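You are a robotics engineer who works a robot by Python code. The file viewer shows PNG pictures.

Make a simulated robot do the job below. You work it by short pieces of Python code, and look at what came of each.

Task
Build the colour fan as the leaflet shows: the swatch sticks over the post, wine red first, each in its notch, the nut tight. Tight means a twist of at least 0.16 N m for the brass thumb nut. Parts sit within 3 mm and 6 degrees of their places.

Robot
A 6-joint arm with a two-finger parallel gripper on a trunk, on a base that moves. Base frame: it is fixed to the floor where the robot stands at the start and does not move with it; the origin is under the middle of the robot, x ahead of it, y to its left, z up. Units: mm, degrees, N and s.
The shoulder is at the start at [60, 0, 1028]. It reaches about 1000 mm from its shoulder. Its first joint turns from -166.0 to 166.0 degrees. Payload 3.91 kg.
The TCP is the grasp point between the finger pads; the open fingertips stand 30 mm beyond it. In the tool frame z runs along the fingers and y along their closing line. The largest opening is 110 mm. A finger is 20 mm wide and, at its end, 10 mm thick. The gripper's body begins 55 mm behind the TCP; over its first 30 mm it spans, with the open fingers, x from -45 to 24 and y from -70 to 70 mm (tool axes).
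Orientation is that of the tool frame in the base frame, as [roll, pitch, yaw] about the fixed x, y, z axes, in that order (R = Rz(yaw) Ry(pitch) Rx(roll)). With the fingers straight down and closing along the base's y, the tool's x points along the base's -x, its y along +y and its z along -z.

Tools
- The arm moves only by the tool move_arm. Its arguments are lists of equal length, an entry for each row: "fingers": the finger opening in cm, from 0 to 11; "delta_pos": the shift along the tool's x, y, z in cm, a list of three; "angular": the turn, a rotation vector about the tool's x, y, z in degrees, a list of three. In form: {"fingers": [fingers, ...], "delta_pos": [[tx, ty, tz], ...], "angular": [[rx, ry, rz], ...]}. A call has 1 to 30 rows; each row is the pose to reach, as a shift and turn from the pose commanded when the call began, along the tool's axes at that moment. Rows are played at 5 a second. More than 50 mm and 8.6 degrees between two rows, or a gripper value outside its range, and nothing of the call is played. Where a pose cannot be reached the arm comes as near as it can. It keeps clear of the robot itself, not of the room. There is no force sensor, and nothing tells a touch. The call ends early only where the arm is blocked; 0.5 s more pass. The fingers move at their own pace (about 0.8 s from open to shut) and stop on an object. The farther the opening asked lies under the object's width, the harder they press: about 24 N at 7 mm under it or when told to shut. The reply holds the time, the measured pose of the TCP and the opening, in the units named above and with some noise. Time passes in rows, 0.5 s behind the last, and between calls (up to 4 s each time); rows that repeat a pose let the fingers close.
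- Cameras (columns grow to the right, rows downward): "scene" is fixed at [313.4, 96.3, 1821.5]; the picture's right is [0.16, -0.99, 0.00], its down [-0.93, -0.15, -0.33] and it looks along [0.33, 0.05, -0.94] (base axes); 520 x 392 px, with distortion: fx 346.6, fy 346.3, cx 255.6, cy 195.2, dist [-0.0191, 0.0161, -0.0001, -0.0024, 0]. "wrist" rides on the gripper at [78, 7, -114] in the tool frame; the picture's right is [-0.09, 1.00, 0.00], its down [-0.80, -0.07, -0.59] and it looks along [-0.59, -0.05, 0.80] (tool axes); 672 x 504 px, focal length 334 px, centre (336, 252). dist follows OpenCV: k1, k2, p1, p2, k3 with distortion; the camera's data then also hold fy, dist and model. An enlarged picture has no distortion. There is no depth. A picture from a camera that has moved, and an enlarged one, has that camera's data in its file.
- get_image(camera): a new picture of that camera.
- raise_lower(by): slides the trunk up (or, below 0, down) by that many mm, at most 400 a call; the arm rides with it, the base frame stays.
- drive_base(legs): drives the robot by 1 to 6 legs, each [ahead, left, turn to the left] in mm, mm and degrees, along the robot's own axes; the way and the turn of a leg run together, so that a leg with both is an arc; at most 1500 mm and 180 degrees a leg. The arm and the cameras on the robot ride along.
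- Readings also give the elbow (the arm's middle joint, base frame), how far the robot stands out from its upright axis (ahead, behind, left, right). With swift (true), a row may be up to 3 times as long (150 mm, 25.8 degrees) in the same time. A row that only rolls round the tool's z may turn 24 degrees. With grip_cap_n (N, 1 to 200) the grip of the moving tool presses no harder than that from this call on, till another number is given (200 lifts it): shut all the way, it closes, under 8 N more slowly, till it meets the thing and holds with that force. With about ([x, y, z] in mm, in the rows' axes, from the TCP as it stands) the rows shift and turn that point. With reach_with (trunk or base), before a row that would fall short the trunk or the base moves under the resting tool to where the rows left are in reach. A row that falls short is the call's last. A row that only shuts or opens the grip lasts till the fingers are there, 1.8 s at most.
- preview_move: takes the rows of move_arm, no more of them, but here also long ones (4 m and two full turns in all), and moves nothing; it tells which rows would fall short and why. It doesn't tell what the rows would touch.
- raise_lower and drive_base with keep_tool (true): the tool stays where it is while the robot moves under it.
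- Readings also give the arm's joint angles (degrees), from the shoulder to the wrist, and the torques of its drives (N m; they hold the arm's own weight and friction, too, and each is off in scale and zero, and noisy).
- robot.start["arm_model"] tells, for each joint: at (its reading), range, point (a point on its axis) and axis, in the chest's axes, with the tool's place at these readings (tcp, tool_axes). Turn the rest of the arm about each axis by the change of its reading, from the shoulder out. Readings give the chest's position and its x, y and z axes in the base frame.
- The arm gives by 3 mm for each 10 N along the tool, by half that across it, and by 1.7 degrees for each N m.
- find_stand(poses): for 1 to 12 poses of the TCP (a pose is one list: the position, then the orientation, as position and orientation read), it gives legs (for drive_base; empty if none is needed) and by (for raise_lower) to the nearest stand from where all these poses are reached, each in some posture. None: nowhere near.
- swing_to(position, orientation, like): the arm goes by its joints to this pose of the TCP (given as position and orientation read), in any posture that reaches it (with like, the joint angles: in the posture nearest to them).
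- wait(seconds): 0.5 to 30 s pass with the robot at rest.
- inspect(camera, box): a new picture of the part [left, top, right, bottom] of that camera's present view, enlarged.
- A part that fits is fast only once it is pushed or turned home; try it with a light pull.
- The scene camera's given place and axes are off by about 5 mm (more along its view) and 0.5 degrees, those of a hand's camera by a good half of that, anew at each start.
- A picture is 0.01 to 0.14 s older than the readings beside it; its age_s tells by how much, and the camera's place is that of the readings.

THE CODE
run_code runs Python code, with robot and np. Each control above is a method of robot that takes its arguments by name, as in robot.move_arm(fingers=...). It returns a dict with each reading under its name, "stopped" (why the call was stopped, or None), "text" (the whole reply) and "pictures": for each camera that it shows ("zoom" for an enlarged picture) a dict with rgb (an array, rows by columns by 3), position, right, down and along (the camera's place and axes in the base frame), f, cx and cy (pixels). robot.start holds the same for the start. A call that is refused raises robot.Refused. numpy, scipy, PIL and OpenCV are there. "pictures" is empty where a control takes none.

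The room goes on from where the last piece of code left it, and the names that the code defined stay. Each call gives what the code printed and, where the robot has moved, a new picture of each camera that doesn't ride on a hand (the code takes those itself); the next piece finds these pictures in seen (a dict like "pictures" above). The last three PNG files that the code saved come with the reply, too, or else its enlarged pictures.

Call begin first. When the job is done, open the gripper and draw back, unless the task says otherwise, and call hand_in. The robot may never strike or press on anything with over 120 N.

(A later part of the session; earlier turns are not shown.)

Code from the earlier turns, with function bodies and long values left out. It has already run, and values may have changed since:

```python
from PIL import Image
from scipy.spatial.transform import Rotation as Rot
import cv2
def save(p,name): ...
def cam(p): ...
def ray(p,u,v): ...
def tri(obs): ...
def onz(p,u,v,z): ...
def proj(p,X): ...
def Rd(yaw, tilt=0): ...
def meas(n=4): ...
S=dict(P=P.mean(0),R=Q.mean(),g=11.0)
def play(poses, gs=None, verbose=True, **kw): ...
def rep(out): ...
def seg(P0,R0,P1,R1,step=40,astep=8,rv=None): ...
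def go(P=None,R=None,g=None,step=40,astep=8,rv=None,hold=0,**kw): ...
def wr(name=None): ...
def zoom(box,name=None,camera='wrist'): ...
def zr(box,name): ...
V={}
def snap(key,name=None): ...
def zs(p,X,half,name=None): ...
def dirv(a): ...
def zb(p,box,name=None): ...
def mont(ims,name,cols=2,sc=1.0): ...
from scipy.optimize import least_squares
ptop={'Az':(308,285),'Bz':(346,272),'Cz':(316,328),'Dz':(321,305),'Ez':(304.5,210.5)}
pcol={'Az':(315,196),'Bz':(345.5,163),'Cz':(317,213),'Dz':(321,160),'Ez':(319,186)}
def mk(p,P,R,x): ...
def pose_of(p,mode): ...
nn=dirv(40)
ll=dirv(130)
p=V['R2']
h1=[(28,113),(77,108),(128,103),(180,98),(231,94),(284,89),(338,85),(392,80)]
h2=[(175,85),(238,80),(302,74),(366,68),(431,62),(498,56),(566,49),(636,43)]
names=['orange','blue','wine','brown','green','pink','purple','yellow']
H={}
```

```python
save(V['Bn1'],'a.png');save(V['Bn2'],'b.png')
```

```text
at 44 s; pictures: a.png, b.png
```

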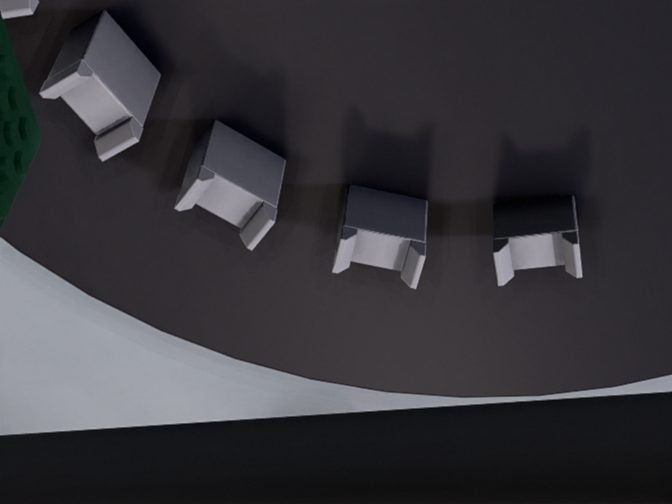

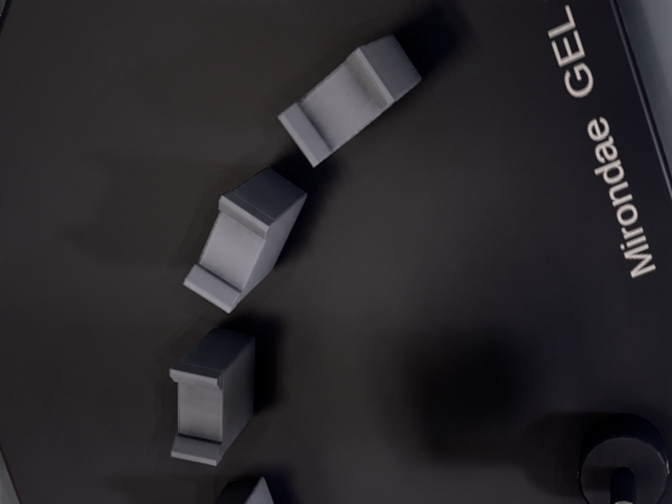

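```python
# fan model: q=[px,py,zplate,th0,dth,r1,r2,hw,h0,dh,hcol,htop]
def fanpt(q,kind,i=0,s=0):
    c=np.array([q[0],q[1],q[2]]);th=q[3]-(i-1)*q[4];e=dirv(th);t=dirv(th+90)
    if kind=='top': return c+[0,0,q[11]]
    if kind=='col': return c+[0,0,q[10]]
    if kind=='bi': return c+e*q[5]+t*s*q[7]
    if kind=='bo': return c+e*q[6]+t*s*q[7]
    if kind=='fi': return c+e*q[5]+[0,0,q[8]+(i-1)*q[9]]
    if kind=='fo': return c+e*q[6]+[0,0,q[8]+(i-1)*q[9]]
OB=[]
for k,uv in ptop.items(): OB.append((k,('top',),uv))
for k,uv in pcol.items(): OB.append((k,('col',),uv))
def addb(k,d):
    for i,(a,b) in d.items():
        if a: OB.append((k,('bi',i,-1),a))
        if b: OB.append((k,('bi',i,1),b))
addb('An1',{8:((153,57),(207,141)),7:((262,203),(335,259)),6:((401,296),(484,325)),5:((554,338),(642,339))})
addb('An2',{5:((23,405),(93,405)),4:((149,395),(216,375)),3:((268,343),(325,302)),2:((370,255),(411,188)),1:(None,(457,39))})
addb('Bn1',{4:((105,11),(161,75)),3:((217,121),(286,160)),2:((348,185),(428,200)),1:((494,203),(575,196))})
addb('Bn2',{8:((422,77),None),7:((307,194),None),6:((255,337),None)})
for i,uv in {8:(392,36),7:(269,167),6:(217,327)}.items(): OB.append(('Bn2',('bo',i,-1),uv))
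for k,kind,d in [('An1','fi',{8:(136,166),7:(270,299),6:(428,375),5:(595.5,397)}),('An2','fi',{5:(56,451),4:(187,427),3:(310,358),1:(462,105)}),('Bn1','fi',{3:(237,188),2:(384,235),1:(535,235)}),
  ('An1','fo',{8:(92,185),7:(243,330),6:(417,410),5:(595.5,435)}),('An2','fo',{5:(56,482),4:(194,457)}),('Bn1','fo',{3:(218,217),2:(377,266),1:(538,267)})]:
    for i,uv in d.items(): OB.append((k,(kind,i),uv))
keys='ABCDE'
def avgpose(p):
    ps=[pose_of(p,m) for m in 'mg']
    return np.mean([a for a,b in ps],0),Rot.concatenate([b for a,b in ps]).mean()
AP={k:avgpose(V[k]) for k in keys}
def res(x,detail=False):
    q=x[6:18];o=[]
    for k,a,uv in OB:
        j=keys.index(k[0]);d=x[18+6*j:24+6*j];P,R=AP[k[0]]
        c=mk(V[k],P+d[:3],R*Rot.from_rotvec(d[3:],degrees=True),x[:6]);o+=list((proj(c,fanpt(q,*a))-uv)/1.5)
    if detail: return np.array(o).reshape(-1,2)*1.5
    d=x[18:].reshape(-1,6)
    return np.r_[o,x[:3]/2,x[3:6]/.25,(d[:,:3]/1.0).ravel(),(d[:,3:]/.1).ravel()]
s=least_squares(res,np.r_[np.zeros(6),746,80,790,120,21,70,78,7,12,2,12,40,np.zeros(30)],loss='soft_l1')
print(s.x[:6]);print(dict(zip('px,py,zplate,th0,dth,r1,r2,hw,h0,dh,hcol,htop'.split(','),np.round(s.x[6:18],2))));print(s.x[18:].reshape(-1,6));print(np.abs(res(s.x,True)).max(1))
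q=s.x[6:18].copy()
```

```text
[ 1.1   0.   -0.01  0.01 -0.09 -0.03]
{'px': np.float64(746.4), 'py': np.float64(79.96), 'zplate': np.float64(792.89), 'th0': np.float64(122.31), 'dth': np.float64(21.99), 'r1': np.float64(73.67), 'r2': np.float64(81.16), 'hw': np.float64(7.74), 'h0': np.float64(11.43), 'dh': np.float64(2.1), 'hcol': np.float64(10.19), 'htop': np.float64(38.18)}
[[-0.29 -0.29  0.22 -0.02 -0.03 -0.  ]
 [ 0.09  0.22 -0.22  0.02  0.03  0.  ]
 [ 0.23  0.14  0.05  0.    0.   -0.  ]
 [-0.12  0.18 -0.04 -0.   -0.   -0.  ]
 [ 0.08 -0.27 -0.01 -0.   -0.01 -0.  ]]
[0.63 0.71 0.31 0.13 0.39 2.55 1.78 0.27 0.14 0.44 0.54 0.9  1.48 0.47
 0.3  0.33 1.   1.36 1.04 0.47 1.55 1.04 3.44 0.49 2.21 0.25 0.49 1.01
 0.18 2.13 0.29 0.94 0.82 1.23 1.82 2.44 0.5  0.3  0.84 1.11 1.97 1.3
 0.24 0.81 0.89 1.69 0.46 2.94 5.37 2.27 0.46 0.9  0.57 1.83 2.07 0.55
 0.47 4.43 1.8  1.01 1.37]
at 44 s; pictures: none, as the robot has not moved
```

```python
go(np.array([560,215,900])+ll*110+nn*60,Rd(40))
F={}
p=snap('F110'); F['110L']=zb(p,[160,170,272,254]);F['110R']=zb(p,[410,155,522,239]); print(robot.wait(seconds=.5)['gripper_width'])
go(g=6.0,hold=4); p=snap('F60'); F['60L']=zb(p,[220,165,332,249]);F['60R']=zb(p,[350,160,462,244]); print(robot.wait(seconds=.5)['gripper_width'])
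go(g=2.0,hold=4); p=snap('F20','b.png'); F['20']=zb(p,[280,160,392,244],'c.png'); print(robot.wait(seconds=.5)['gripper_width'])
mont([F[k] for k in('110L','110R','60L','60R')],'a.png')
```

```text
t 44.6 pos [533.2, 336.8, 901.0] err [-2.06 -1.03  1.  ] rerr [-0.27  0.17  0.  ] w 110.1 j [-35.0, 58.3, 0.0, 55.0, 0.1, 67.0, -144.9]
110.1
t 47.1 pos [533.2, 336.6, 900.6] err [-2.06 -1.23  0.6 ] rerr [0.08 0.06 0.  ] w 59.6 j [-35.0, 58.2, 0.0, 55.2, 0.2, 66.5, -145.0]
59.6
t 49.8 pos [533.5, 336.9, 900.5] err [-1.76 -0.93  0.5 ] rerr [-0.06  0.08 -0.  ] w 19.8 j [-35.0, 58.3, 0.0, 55.1, 0.2, 66.6, -145.0]
19.8
at 51 s; pictures: scene, b.png, c.png, a.png
```

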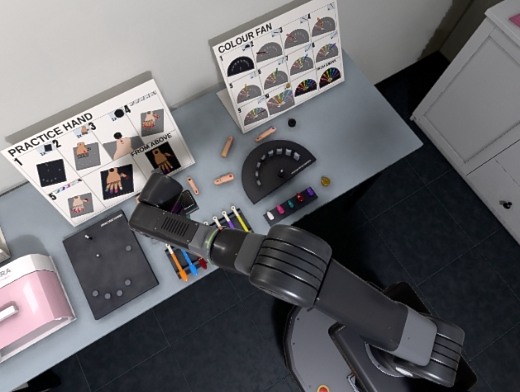

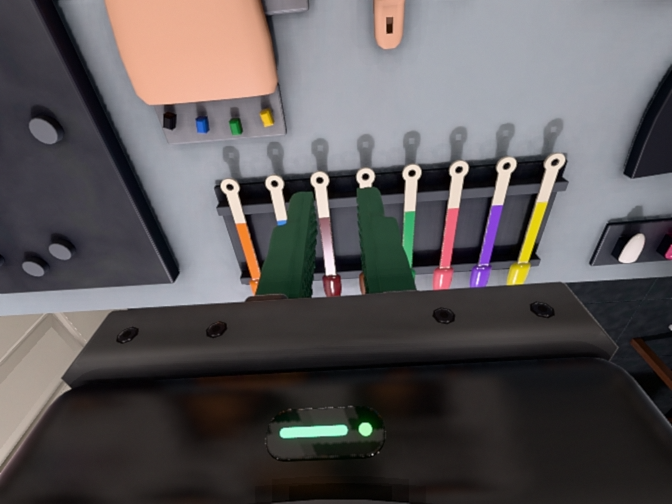

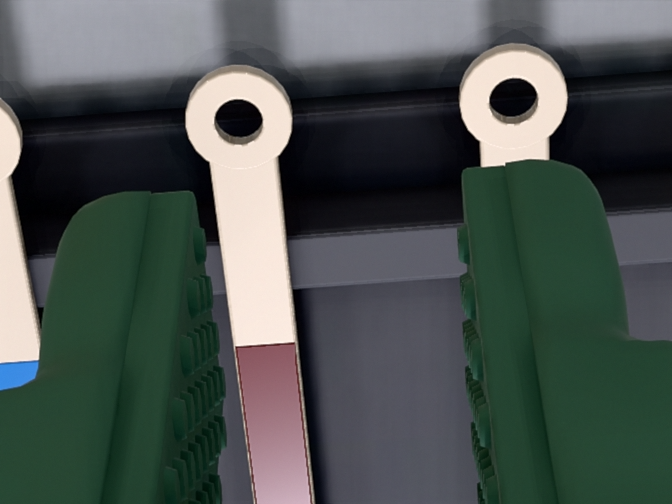

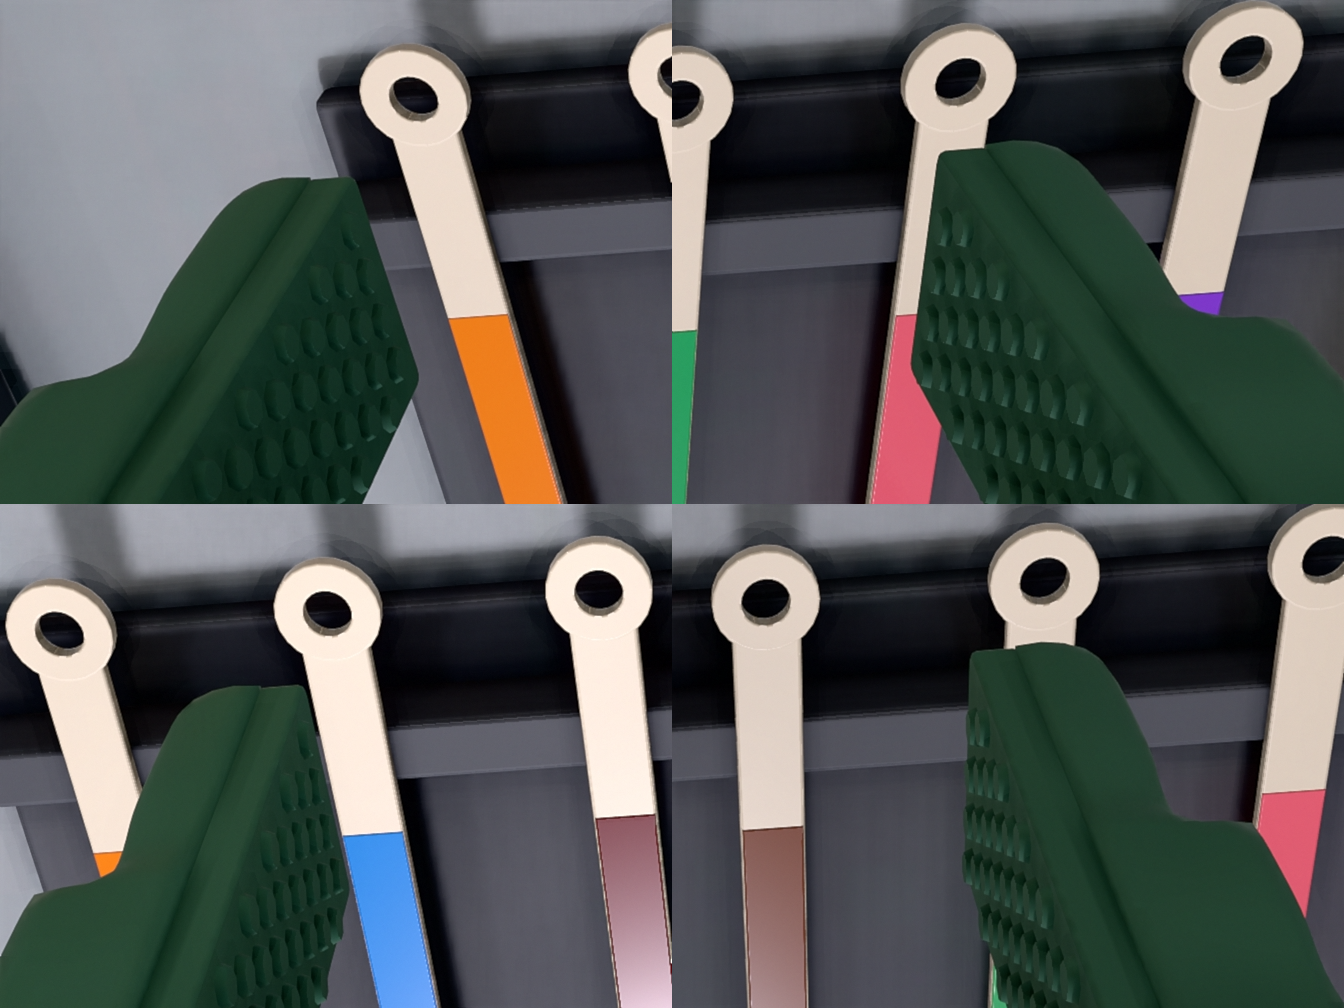

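```python
def tcam(p,x=np.zeros(6)): return mk(p,np.zeros(3),Rot.identity(),x)
fo=[('110L',110.1,-1,'n',(356,178)),('110L',110.1,-1,'f',(419,380)),('110R',110.1,1,'n',(266,152)),('110R',110.1,1,'f',(239,368)),
('60L',59.6,-1,'n',(304,182)),('60R',59.6,1,'n',(299,147)),('20',19.8,-1,'n',(195,191)),('20',19.8,1,'n',(463,169))]
def res(x):
    o=[]
    for k,w_,s_,c,uv in fo:
        X=[x[0] if c=='n' else x[1],x[2]+s_*(w_/2+x[3]),x[4]]
        o+=list(proj(tcam(F[k],np.r_[0,0,0,x[5:8]]),X)-uv)
    return np.r_[o,x[5:8]/.25]
s=least_squares(res,[10,-10,0,0,30,0,0,0]);print(s.x,s.fun)
p=V['F20']
for n_,a,b in [('rail1 near-right corner',(646,76),(568,180)),('tray far-left corner',(162,93),(215,184)),('hand stand corner',(253,7),(285,134))]:
    print(n_,tri([(V['R2'],*a),(p,*b)]))
```

```text
[  8.91 -10.42   0.79   0.73  30.3   -0.21   0.19   0.01] [-1.86 -0.44  1.5  -0.38  0.82 -0.85 -0.41 -0.16  1.36 -0.09 -0.61  1.21
 -0.93  0.42  0.21  0.24 -0.83  0.78  0.06]
rail1 near-right corner (array([609.34, 192.92, 795.65]), [0.97, 0.97])
tray far-left corner (array([456.14, 394.42, 780.43]), [0.58, 0.58])
hand stand corner (array([520.25, 369.71, 784.52]), [0.49, 0.49])
at 51 s; pictures: none, as the robot has not moved
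```

```python
from scipy.ndimage import map_coordinates, gaussian_filter1d
HE=np.array([0.9,-0.5,-0.3,-0.1,0.03,0.0])
def tc(p): return tcam(p,HE)
def projN(c,X):
    d=np.asarray(X,float)-c['position'];z=d@c['along']
    return np.stack([c['cx']+c['f']*(d@c['right'])/z,c['cy']+c['f']*(d@c['down'])/z],-1)
def zt(X,half=56):
    # zoom on a tool-frame point
    u,v=projN(tc(dict(f=333.5,cx=336,cy=252)),X)
    u=min(max(u,half),672-half); v=min(max(v,half*.75),504-half*.75)
    return zoom([round(u-half),round(v-half*.75),round(u+half),round(v+half*.75)])
def samp(p,X,ch=None):
    uv=projN(tc(p),X);im=p['rgb'].astype(float)
    g=im.mean(2) if ch is None else im@np.array(ch,float)
    return map_coordinates(g,[uv[...,1]-.5,uv[...,0]-.5],order=1,mode='nearest')
def circ(p,c,z,r0,r1,sign,angs,ch=None):
    c=np.array(c[:2],float)
    for it in range(3):
        rs=np.arange(r0,r1,0.03);a=np.radians(angs)
        X=np.stack([c[0]+np.outer(np.cos(a),rs),c[1]+np.outer(np.sin(a),rs),np.full((len(a),len(rs)),z)],-1)
        g=gaussian_filter1d(samp(p,X,ch),2.5,axis=1,order=1,mode='nearest')*sign
        k=g.argmax(1);pts=X[np.arange(len(a)),k,:2]
        s=least_squares(lambda x:np.linalg.norm(pts-x[:2],axis=1)-x[2],[*c,(r0+r1)/2],loss='cauchy',f_scale=0.05)
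        c=s.x[:2]
    return np.r_[c,z],s.x[2],float(np.median(np.abs(s.fun)))
def rect(p,c,z,half=12,sc=20):
    # top-down rectified view; up = +x tool, right = +y tool
    n=int(2*half*sc);t=(np.arange(n)+.5)/sc-half
    X=np.stack([c[0]-t[:,None]+0*t[None],c[1]+t[None]+0*t[:,None],np.full((n,n),z)],-1)
    uv=projN(tc(p),X).astype(np.float32)-.5
    return cv2.remap(p['rgb'],uv[...,0],uv[...,1],cv2.INTER_CUBIC)
def findring(p,c,z,win=6):
    im=rect(p,c,z,half=win+8,sc=5).astype(np.float32).min(2)
    t=(np.arange(70)+.5)/5-7;rr=np.hypot(*np.meshgrid(t,t));T=((rr>2.9)&(rr<6.2)).astype(np.float32)
    m=cv2.matchTemplate(im,T,cv2.TM_CCOEFF_NORMED);j,i=np.unravel_index(m.argmax(),m.shape)
    c=np.array([c[0]+win+8-(j+35)/5,c[1]-win-8+(i+35)/5])
    o=circ(p,c,z,5.0,7.5,-1,np.arange(-130,131,4));i_=circ(p,o[0],z,2.0,3.8,1,np.arange(0,360,6))
    return o,i_,float(m.max())
def stem(p,hole,z,ds=np.arange(9,27,1.)):
    ys=np.arange(-7,7,.03);L=[];W=[]
    for d in ds:
        X=np.stack([np.full_like(ys,hole[0]-d),hole[1]+ys,np.full_like(ys,z)],-1)
        g=gaussian_filter1d(samp(p,X),2.5,order=1,mode='nearest');a,b=ys[g.argmax()],ys[g.argmin()];L.append((a+b)/2);W.append(b-a)
    return np.degrees(np.arctan(-np.median(np.array(L)/ds))),np.median(W)
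RG=60
P0=H['wine']-dirv(40)*RG;P0[2]=836
go(P0+[0,0,25],Rd(40));go(P0,Rd(40),step=15)
p=snap('g','a.png')
zz=836-796
z=zt([RG-12,0,zz],64);save(z,'b.png')
o,i_,m=findring(z,[RG,0],zz);print(o,i_,m,stem(z,o[0],zz))
hs=[]
for k in range(-2,5):
    z=zt([RG,32*k,zz]);o,i_,m=findring(z,[RG,32*k],zz);print(k,o,i_[1],m);hs.append(o[0])
```

```text
t 51.7 pos [461.2, 297.0, 862.5] err [-4.35  0.08  1.5 ] rerr [ 0.06 -0.08  0.  ] w 19.8 j [-40.7, 54.8, 0.0, 70.1, 0.1, 55.0, -139.3]
t 52.6 pos [463.4, 295.2, 836.3] err [-2.15 -1.72  0.3 ] rerr [-0.06  0.08 -0.  ] w 19.8 j [-40.6, 57.2, 0.0, 70.4, 0.3, 52.4, -139.5]
(array([62.69,  1.07, 40.  ]), np.float64(6.222417902594294), 0.038445450490468325) (array([62.84,  1.11, 40.  ]), np.float64(2.782632684437859), 0.03242618722156432) 0.5051225423812866 (np.float64(0.32849220327180906), np.float64(8.070000000000066))
-2 (array([ 63.03, -63.3 ,  40.  ]), np.float64(6.2149095705281745), 0.017037104695842853) 2.879259156922195 0.7691130638122559
-1 (array([ 62.82, -31.13,  40.  ]), np.float64(6.208094155495425), 0.030904295144013716) 2.8784038558773695 0.7863884568214417
0 (array([62.79,  1.09, 40.  ]), np.float64(6.250207766304897), 0.02097017486089303) 2.783669058073166 0.6666560769081116
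1 (array([62.51, 33.13, 40.  ]), np.float64(6.357087596673437), 0.04587880185264259) 2.881816938636964 0.7414423227310181
2 (array([62.12, 65.51, 40.  ]), np.float64(6.2265031568985165), 0.03101382524138785) 2.8829423333550057 0.7745718955993652
3 (array([61.9 , 97.76, 40.  ]), np.float64(6.243678469111517), 0.029988083233241092) 2.8883785161228106 0.7715290188789368
4 (array([ 61.65, 129.97,  40.  ]), np.float64(6.238249937469273), 0.0816589624854438) 2.8913508741507434 0.5954046249389648
at 53 s; pictures: scene, a.png, b.png
```

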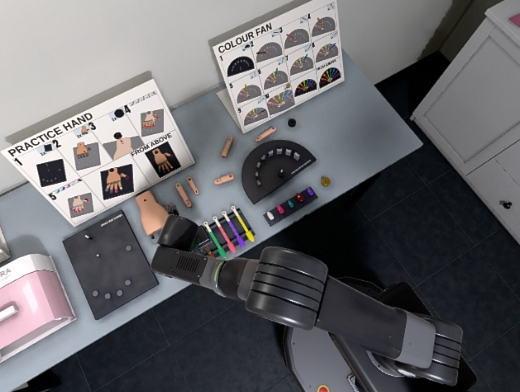

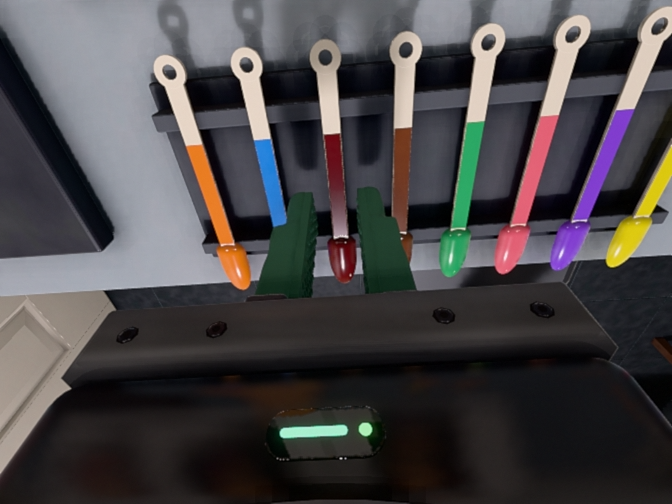

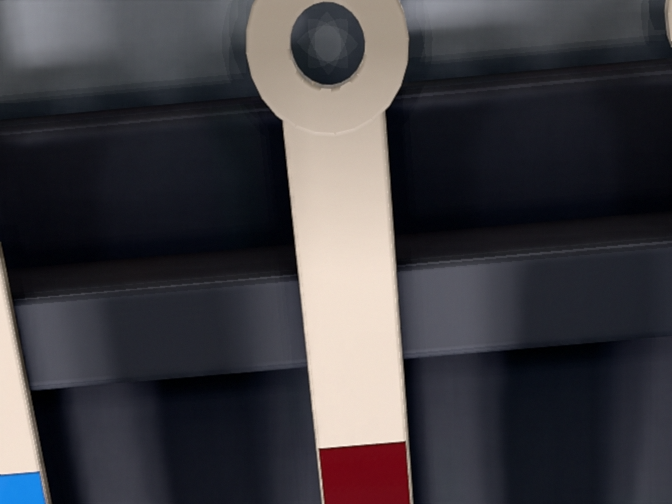

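```python
def tmove(d,rz=0,**kw): return go(S['P']+S['R'].apply(d),S['R']*Rot.from_rotvec([0,0,rz],degrees=True),**kw)
tmove([2.9,0.75,13],rz=0.3,step=5,hold=1)
def ringT(c,zz,name=None):
    z=zt([c[0]-5,c[1],zz],64)
    if name: save(z,name)
    o,i_,m=findring(z,c,zz);a,w_=stem(z,o[0],zz,np.arange(8,19,1.))
    return o,i_,a,w_,m,z
p=snap('g','a.png')
hs=[]
for k in (-2,-1,0,1,2,3):
    o,i_,a,w_,m,z=ringT([RG,32*k],26);print(k,o[0],round(o[1],3),round(i_[1],3),round(a,2),round(w_,2));hs.append(o[0])
print((hs[-1]-hs[0])/5)
```

```text
t 54.0 pos [467.5, 297.2, 823.6] err [-0.75 -1.01  0.6 ] rerr [-0.06  0.08  0.3 ] w 19.8 j [-40.2, 58.7, 0.0, 70.0, 0.3, 51.4, -139.8]
-2 [ 59.32 -64.86  26.  ] 6.196 2.867 -0.29 8.01
-1 [ 59.04 -32.8   26.  ] 6.174 2.875 0.03 7.98
0 [59.12 -0.69 26.  ] 6.24 2.739 0.41 8.07
1 [59.02 31.09 26.  ] 6.169 2.868 -0.25 8.19
2 [58.33 63.38 26.  ] 6.319 2.875 0.54 8.04
3 [58.18 95.65 26.  ] 6.228 2.875 2.95 8.79
[-0.23 32.1   0.  ]
at 55 s; pictures: scene, a.png
```

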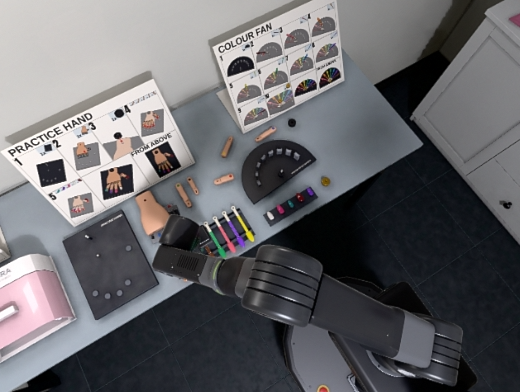

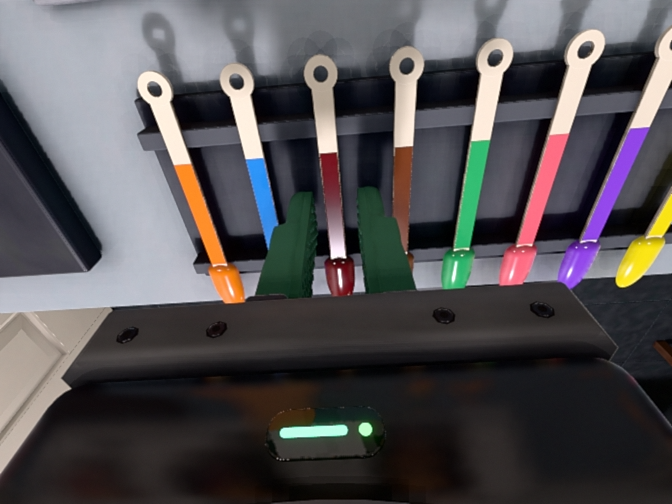

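```python
tmove([-0.8,-1.0,0],hold=1)
go(g=0,hold=6,grip_cap_n=20)
o,i_,a,w_,m,z=ringT([RG,0],25.6);print(o,i_,a,w_)
tmove([0,0,-6],step=3);tmove([0,0,-30],step=15)
p=snap('g','a.png')
o,i_,a,w_,m,z=ringT([RG,0],25.6,'b.png');print(o,i_,a,w_)
```

```text
t 55.1 pos [465.7, 298.4, 824.1] err [-1.3  -0.07  1.1 ] rerr [-0.06  0.08  0.3 ] w 19.8 j [-40.3, 58.7, 0.0, 69.9, 0.3, 51.4, -139.7]
t 57.3 pos [466.0, 298.2, 824.2] err [-1.   -0.27  1.2 ] rerr [-0.33  0.24  0.  ] w 7.0 j [-40.3, 58.8, 0.0, 69.7, 0.2, 51.7, -139.2]
(array([59.09,  0.14, 25.6 ]), np.float64(6.263225530488755), 0.032726270320257544) (array([59.12,  0.17, 25.6 ]), np.float64(2.7400726047102766), 0.04062129286649352) 0.19098522435941406 8.100000000000065
t 58.0 pos [465.2, 298.6, 828.2] err [-1.8   0.13 -0.8 ] rerr [-0.33  0.24  0.  ] w 7.0 j [-40.4, 58.2, 0.0, 69.7, 0.2, 52.3, -139.1]
t 58.9 pos [464.1, 297.9, 859.4] err [-2.9  -0.57  0.4 ] rerr [-0.33  0.24  0.  ] w 7.0 j [-40.5, 55.4, 0.0, 69.5, 0.2, 55.2, -139.0]
(array([59.09,  0.07, 25.6 ]), np.float64(6.270490706371427), 0.02734096849122203) (array([59.13,  0.1 , 25.6 ]), np.float64(2.734528593163997), 0.04414109932639887) 0.04407366785523972 8.100000000000067
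at 59 s; pictures: scene, a.png, b.png
```

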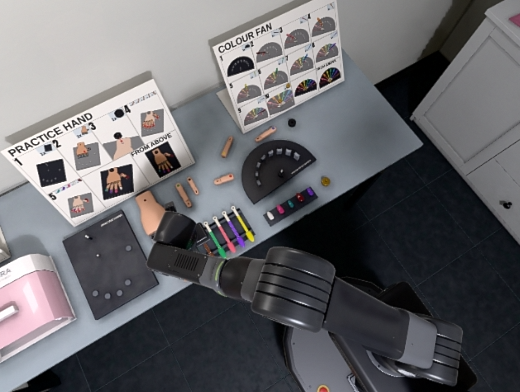

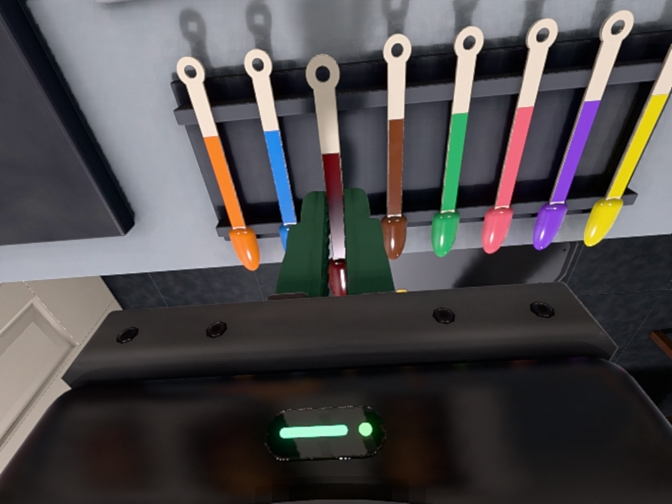

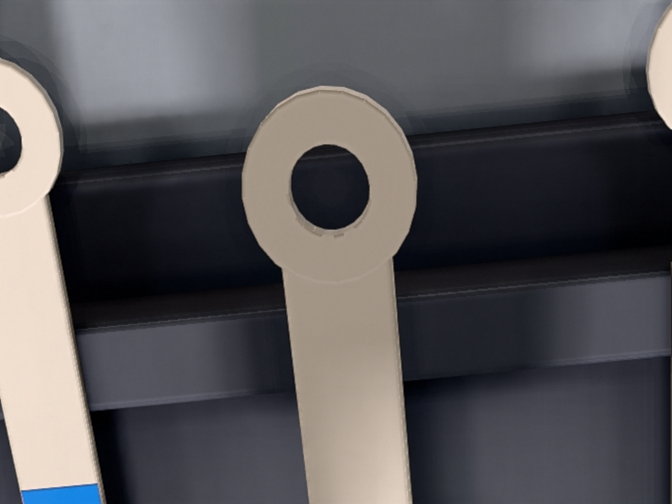

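```python
hole=np.array([59.05,0.05,25.6])
postC=np.array([748.4,79.3,831.5])  # in commanded coordinates
th=lambda i:122.3-22*(i-1)
def overpost(i,back,zgap,hole):
    R=Rd(th(i)+180);return postC+[0,0,zgap]-R.apply(hole+[back,0,2.1]),R
tmove([0,0,-40])
P,R=overpost(1,13,8,hole)
go([P[0],P[1],900],R);go(P,R,step=15,hold=1)
p=snap('g','a.png')
z=zt([hole[0]+6,0,30],64);save(z,'b.png')
```

```text
t 60.0 pos [463.7, 299.4, 900.5] err [-3.3   0.93  1.5 ] rerr [-0.33  0.24  0.  ] w 7.0 j [-40.4, 52.0, 0.0, 68.4, 0.2, 59.8, -139.1]
t 63.5 pos [708.3, 142.9, 901.4] err [-1.64  2.67  1.4 ] rerr [ 0.02 -0.22  0.  ] w 7.0 j [-12.3, 50.2, 0.0, 72.0, -0.2, 57.6, -69.8]
t 64.5 pos [708.7, 140.9, 867.9] err [-1.24  0.67  0.7 ] rerr [-0.03 -0.14  0.2 ] w 7.0 j [-12.1, 53.1, 0.0, 72.9, -0.2, 53.9, -70.1]
at 65 s; pictures: scene, a.png, b.png
```

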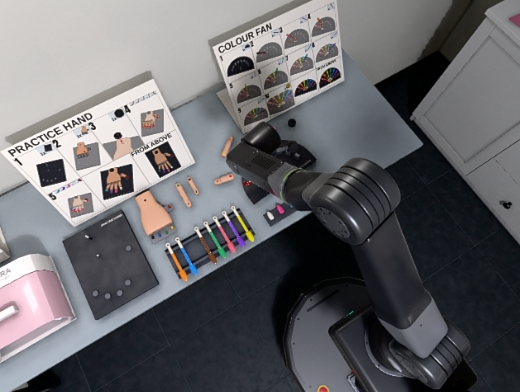

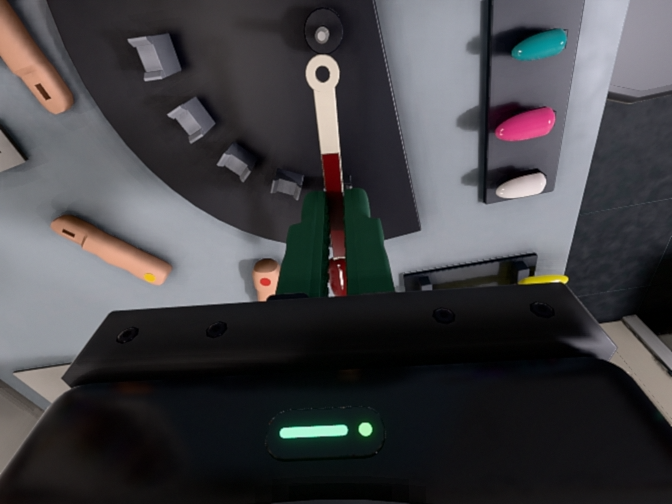

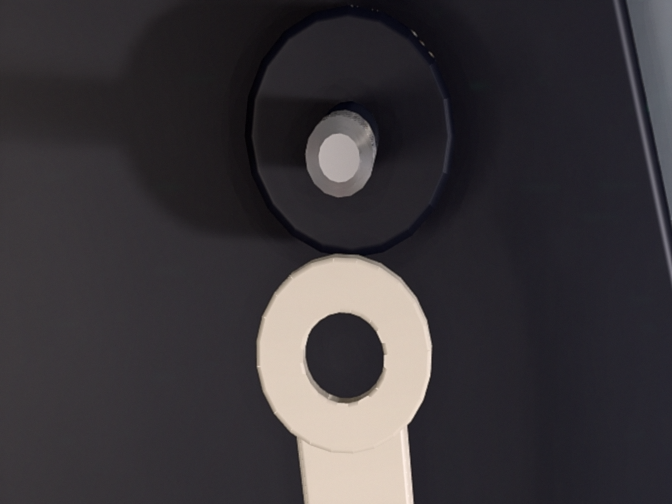

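```python
zp=z
X=onz(tc(zp),339,157.5,35.7);print(X)
for sg in(-1,): print(circ(zp,X,35.7,1.0,2.0,sg,np.arange(0,360,6)))
print(onz(tc(zp),350,131,35.7+28))
zn=zoom([120,20,360,200],'a.png')
def overlay(p,q,name):
    im=p['rgb'].copy();c=tc(p)
    # q in a frame with z up: tool = (x,-y,-z)
    for i in range(1,9):
        for a in [('bi',i,-1),('bi',i,1),('bo',i,-1),('bo',i,1),('fi',i),('fo',i)]:
            u,v=projN(c,fanpt(q,*a)*[1,-1,-1]);cv2.circle(im,(int(round(u-.5)),int(round(v-.5))),2,(255,0,0) if a[0][0]=='b' else (0,255,0),-1)
    Image.fromarray(im).save(name);return im
qt=q.copy();qt[:4]=[X[0],-X[1],-35.7-q[11],180]
_=overlay(zn,qt,'b.png')
```

```text
[70.38  0.55 35.7 ]
(array([70.34,  0.55, 35.7 ]), np.float64(1.4783555796881445), 0.002045272375634455)
[70.58  0.58 63.7 ]
at 65 s; pictures: a.png, b.png
```

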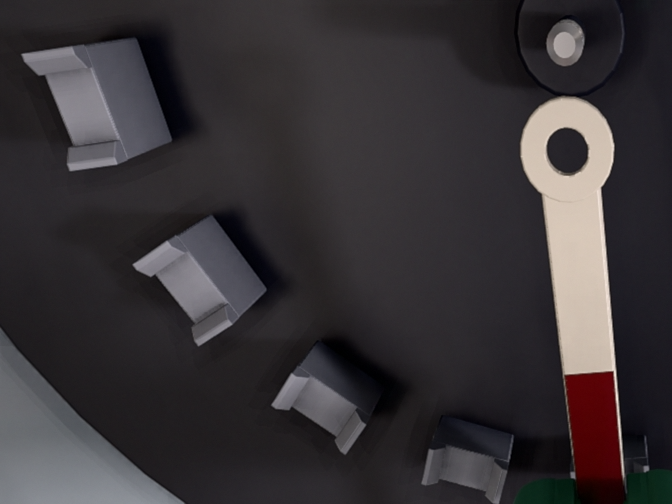

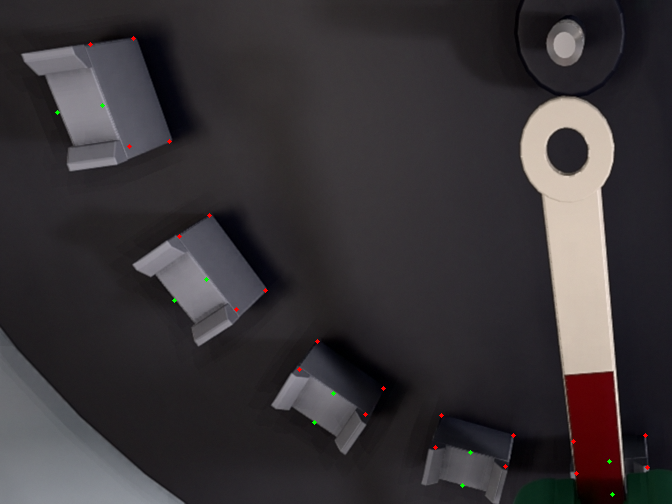

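```python
tmove([11.3,0.5,0],hold=1);tmove([0,0,5.5],hold=2)
def look(zp_,name=None,c=None):
    z=zt([hole[0]-3,0,hole[2]],56)
    o=circ(z,hole,hole[2],5.0,7.5,-1,np.arange(-130,131,4))
    if name: Image.fromarray(rect(z,hole,hole[2],half=8,sc=40)).save(name)
    return z,o
z,o=look(30.2,'a.png');print(o)
print(circ(z,hole,30.2,1.0,2.0,-1,np.arange(0,360,6)))
```

```text
t 65.6 pos [713.6, 129.9, 867.6] err [-1.96 -0.51  0.4 ] rerr [-0.03 -0.14  0.2 ] w 7.0 j [-11.2, 52.8, 0.0, 73.6, -0.1, 53.6, -71.0]
t 66.3 pos [713.5, 132.2, 863.4] err [-2.06  1.79  1.7 ] rerr [-0.12 -0.19  0.2 ] w 7.0 j [-11.2, 53.2, 0.0, 73.8, -0.2, 53.0, -71.0]
(array([59.07, -0.01, 25.6 ]), np.float64(6.255715556906072), 0.033102699969784766)
(array([59.26, -0.42, 30.2 ]), np.float64(1.451048390918847), 0.21371173350704753)
at 66 s; pictures: scene, a.png
```

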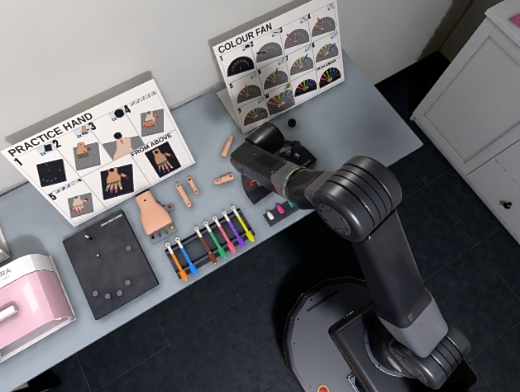

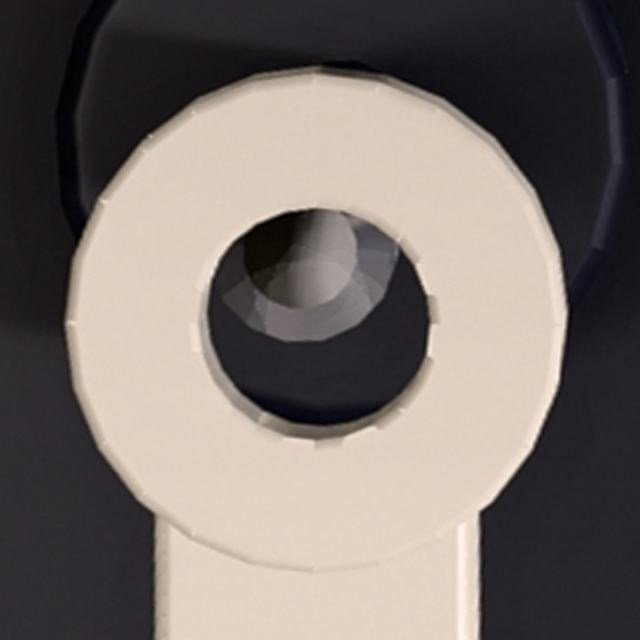

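```python
def findpost(z,zp_,c0,win=2.5,mask=True):
    # flat top radius 1.48 at depth zp_; Hough on radial gradient, only where visible through the hole
    c=tc(z);a=np.radians(np.arange(0,360,6));e=np.stack([np.cos(a),np.sin(a),0*a],-1)
    g=np.log(cv2.GaussianBlur(z['rgb'].astype(np.float32).mean(2),(0,0),1.0)+10)
    def sc(cs):
        tot=0
        for r,dz,signed in((1.48,0,False),(2.46,CONE,True)):
            X=cs[:,None,:]+[0,0,dz]+e[None]*r
            f=lambda Y:map_coordinates(g,np.moveaxis(projN(c,Y)[...,::-1]-.5,-1,0),order=1,mode='nearest')
            d=f(X-e*.1)-f(X+e*.1);d=np.clip(d,0,.3) if signed else np.clip(np.abs(d),0,.3)
            if mask and zp_+dz>hole[2]:
                o=c['position'];ok=np.ones(d.shape,bool)
                for zz in (hole[2],min(hole[2]+2.1,zp_+dz)):
                    Y=o+(X-o)*(zz-o[2])/(zp_+dz-o[2]);ok&=np.hypot(Y[...,0]-hole[0],Y[...,1]-hole[1])<2.55
                d=d*ok
            tot=tot+d.sum(1)*(1 if not signed else .6)
        return tot
    c0=np.array([c0[0],c0[1],zp_])
    for w_,st in((win,.1),(.15,.02)):
        t=np.arange(-w_,w_+1e-6,st);cs=c0+np.stack([*np.meshgrid(t,t),np.zeros((len(t),len(t)))],-1).reshape(-1,3)
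        s_=sc(cs);c0=cs[s_.argmax()]
    return c0,float(s_.max())
CONE=1.8
def show(z,X,name=None):
    im=rect(z,hole,hole[2],half=8,sc=30).copy();o=tc(z)['position'];k=(hole[2]-o[2])/(X[2]-o[2]);Y=o+(X-o)*k
    for a in np.radians(np.arange(0,360,30)):
        cv2.circle(im,(int(240+(Y[1]-hole[1]+1.48*k*np.cos(a))*30),int(240-(Y[0]-hole[0]+1.48*k*np.sin(a))*30)),1,(255,0,0),-1)
    if name: Image.fromarray(im).save(name)
    return im
X,s_=findpost(z,30.2,hole);print(X,s_);im1=show(z,X)
tmove([X[0]-hole[0],X[1]-hole[1],0],hold=2)
z,o=look(30.2);X,s_=findpost(z,30.2,hole);print(X-hole,s_);im2=show(z,X)
mont([im1,im2],'a.png')
```

```text
[60.1  -0.68 30.2 ] 12.85839557647705
t 67.0 pos [715.5, 128.7, 862.1] err [-1.24 -1.21  0.4 ] rerr [-0.03 -0.14  0.2 ] w 7.0 j [-11.0, 53.4, 0.0, 73.5, -0.2, 53.0, -71.1]
[-0.05  0.55  4.6 ] 19.848844528198242
at 67 s; pictures: scene, a.png
```

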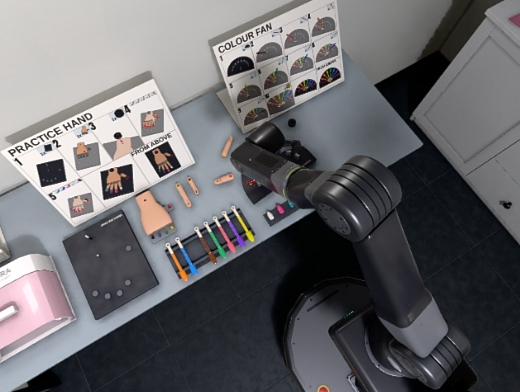

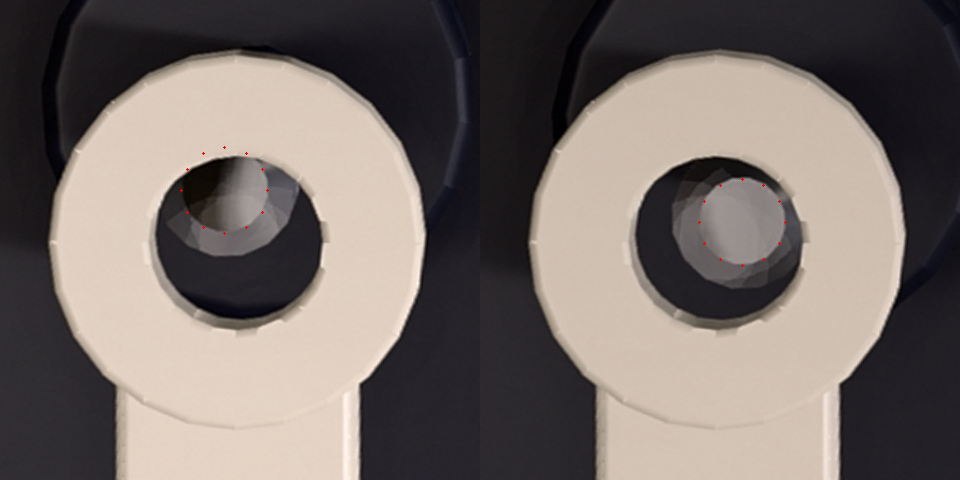

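```python
zp_=30.2;ims=[]
for dz in (2,2,2,3):
    d=(X-hole)*.6;tmove([d[0],d[1],dz],hold=1,step=1.5);zp_-=dz
    z,o=look(zp_);X,s_=findpost(z,zp_,hole,win=2);print('post',X-hole,round(s_,1),'ring',o[0]-hole,round(o[1],3));ims.append(show(z,X))
    if np.hypot(*(X-hole)[:2])>1.2 or np.hypot(*(o[0]-hole)[:2])>.4: break
mont(ims,'a.png')
```

```text
t 67.8 pos [714.8, 128.3, 861.4] err [-1.64 -1.46  1.7 ] rerr [-0.03 -0.14  0.2 ] w 7.0 j [-11.1, 53.4, 0.0, 73.8, -0.2, 52.8, -71.1]
post [-0.07 -0.19  2.6 ] 20.7 ring [ 0.01 -0.06  0.  ] 6.259
t 68.4 pos [714.9, 128.9, 857.9] err [-1.61 -0.96  0.2 ] rerr [-0.12 -0.19  0.2 ] w 7.0 j [-11.0, 53.6, 0.0, 73.8, -0.2, 52.5, -71.2]
post [-0.87 -0.51  0.6 ] 20.3 ring [-0.01 -0.07  0.  ] 6.254
t 69.3 pos [713.3, 130.7, 855.2] err [-3.19  0.24 -0.5 ] rerr [-0.12 -0.19  0.2 ] w 7.0 j [-11.1, 54.0, 0.0, 73.7, -0.2, 52.3, -71.0]
post [ 0.55  0.19 -1.4 ] 21.7 ring [-0.01 -0.07  0.  ] 6.255
t 70.1 pos [714.5, 129.5, 853.7] err [-2.07 -0.62  1.  ] rerr [-0.12 -0.19  0.2 ] w 7.0 j [-11.1, 54.2, 0.0, 73.8, -0.2, 51.9, -71.1]
post [ 0.01  0.03 -4.4 ] 23.9 ring [-0.04 -0.08  0.  ] 6.253
at 70 s; pictures: scene, a.png
```

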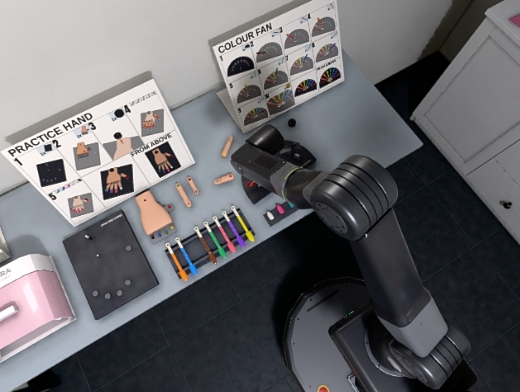

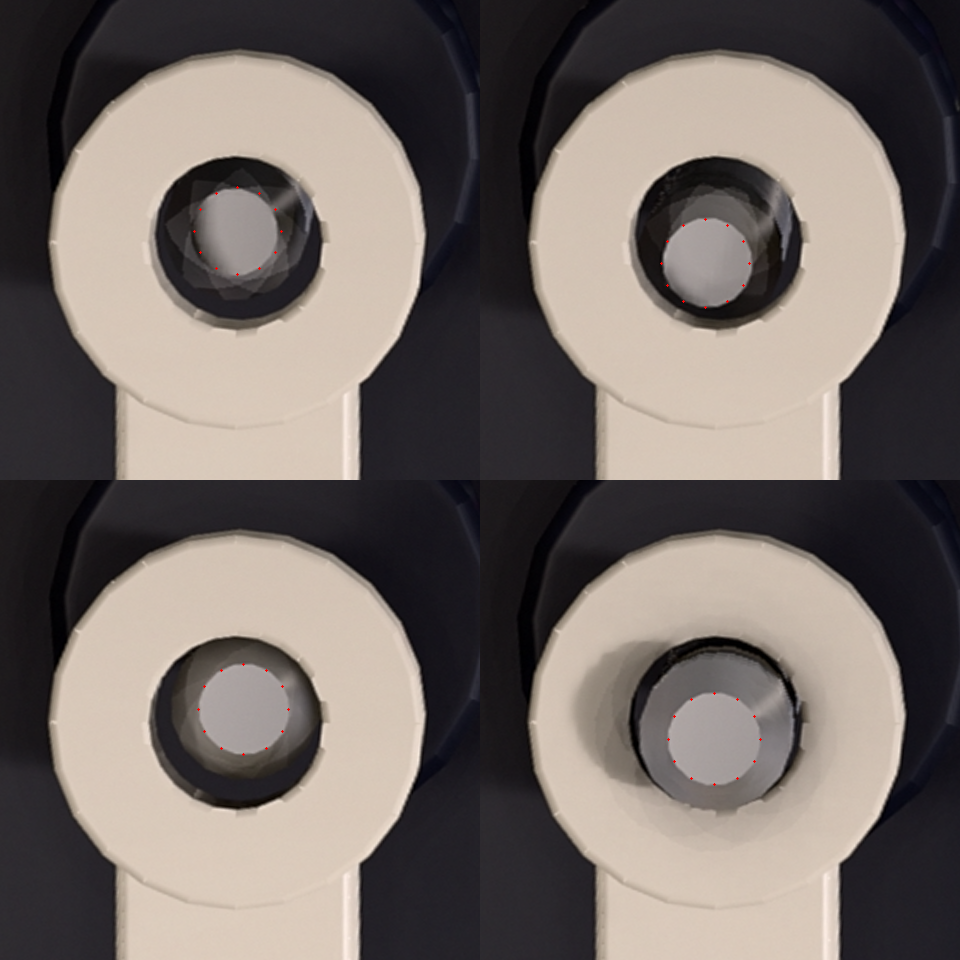

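```python
ims=[]
for dz in (5,5,5,4.5):
    d=(X-hole)*.5;tmove([d[0],d[1],dz],hold=1,step=2);zp_-=dz
    z,o=look(zp_);X,s_=findpost(z,zp_,hole,win=2);print('post',X-hole,round(s_,1),'ring',o[0]-hole,round(o[1],3));ims.append(show(z,X))
    if np.hypot(*(X-hole)[:2])>1.2 or np.hypot(*(o[0]-hole)[:2])>.4: break
mont(ims,'a.png');p=snap('g','b.png')
```

```text
t 71.0 pos [713.4, 131.2, 849.8] err [-3.16  1.09  2.1 ] rerr [-0.12 -0.19  0.2 ] w 7.0 j [-11.1, 54.5, 0.0, 73.9, -0.2, 51.6, -71.0]
post [ 0.81 -0.31 -9.4 ] 21.8 ring [-0.03 -0.09  0.  ] 6.253
t 71.9 pos [715.1, 130.0, 843.9] err [-1.81  0.15  1.2 ] rerr [-0.12 -0.19  0.2 ] w 7.0 j [-11.0, 55.0, 0.0, 74.0, -0.2, 51.0, -71.1]
post [  0.01  -0.39 -14.4 ] 19.0 ring [-0.04 -0.09  0.  ] 6.249
t 72.8 pos [714.9, 129.1, 839.4] err [-2.18 -0.85  1.7 ] rerr [-0.25 -0.16 -0.1 ] w 7.0 j [-11.1, 55.5, 0.0, 73.9, -0.2, 50.5, -71.1]
post [  0.11   0.09 -19.4 ] 18.6 ring [-0.04 -0.04  0.  ] 6.253
t 73.7 pos [715.1, 130.1, 834.9] err [-1.97  0.22  1.7 ] rerr [-0.25 -0.16 -0.1 ] w 7.0 j [-11.0, 56.0, 0.0, 73.8, -0.2, 50.1, -71.1]
post [  0.05   0.47 -23.9 ] 18.3 ring [-0.06 -0.04  0.  ] 6.251
at 74 s; pictures: scene, a.png, b.png
```

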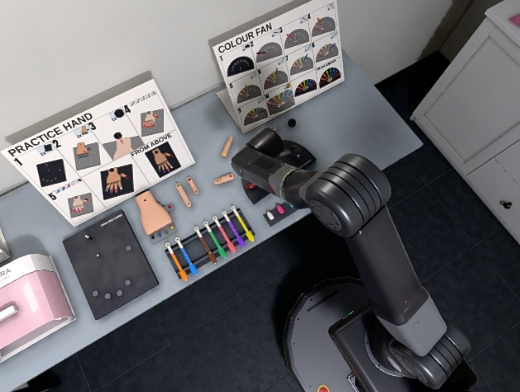

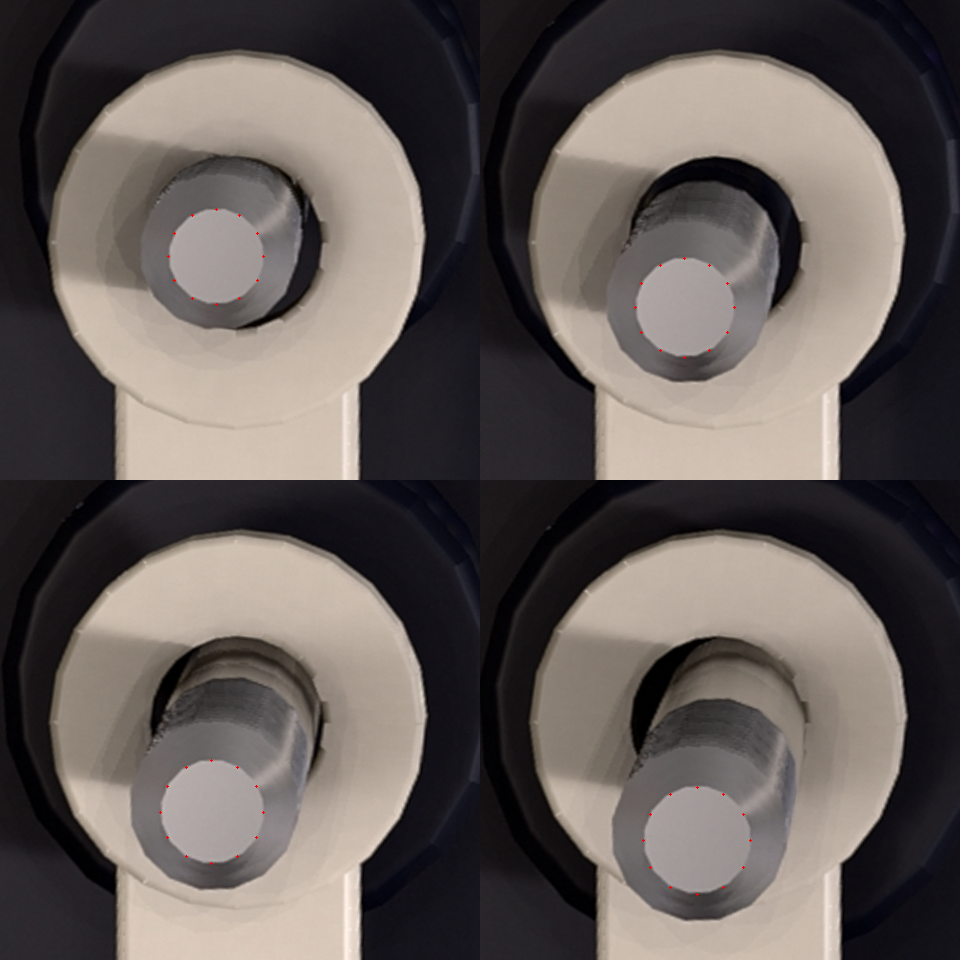

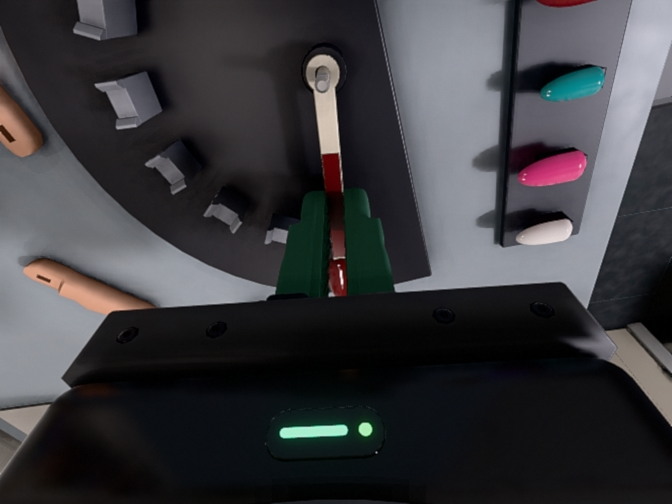

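```python
go(g=1.15,hold=4)
z,o=look(zp_);print('ring',o[0]-hole,o[1],'drop',(6.252/o[1]-1)*140)
z2=zoom([280,150,392,300],'b.png')
tmove([0,0,-8],step=3);tmove([0,0,-32],step=15);go(g=2.0,hold=2)
p=snap('g','a.png')
z2=zoom([280,150,392,234],'c.png')
```

```text
t 75.8 pos [714.5, 129.3, 832.3] err [-2.57 -0.58 -0.9 ] rerr [-0.31 -0.08 -0.1 ] w 11.9 j [-11.0, 56.1, 0.0, 73.9, -0.2, 50.0, -71.1]
ring [0.36 0.05 0.  ] 6.1016435711835175 drop 3.4498737575758742
t 76.7 pos [714.7, 128.8, 841.8] err [-2.37 -1.08  0.6 ] rerr [-0.25 -0.16 -0.1 ] w 11.9 j [-11.0, 55.2, 0.0, 73.9, -0.2, 50.8, -71.1]
t 77.7 pos [715.0, 129.5, 873.2] err [-2.07 -0.38  0.  ] rerr [-0.31 -0.08 -0.1 ] w 11.9 j [-10.9, 52.4, 0.0, 73.3, -0.2, 54.3, -71.2]
t 78.9 pos [715.5, 129.4, 874.2] err [-1.57 -0.48  1.  ] rerr [-0.31 -0.08 -0.1 ] w 20.0 j [-11.0, 52.4, 0.0, 73.2, -0.2, 54.5, -71.1]
at 79 s; pictures: scene, b.png, a.png, c.png
```

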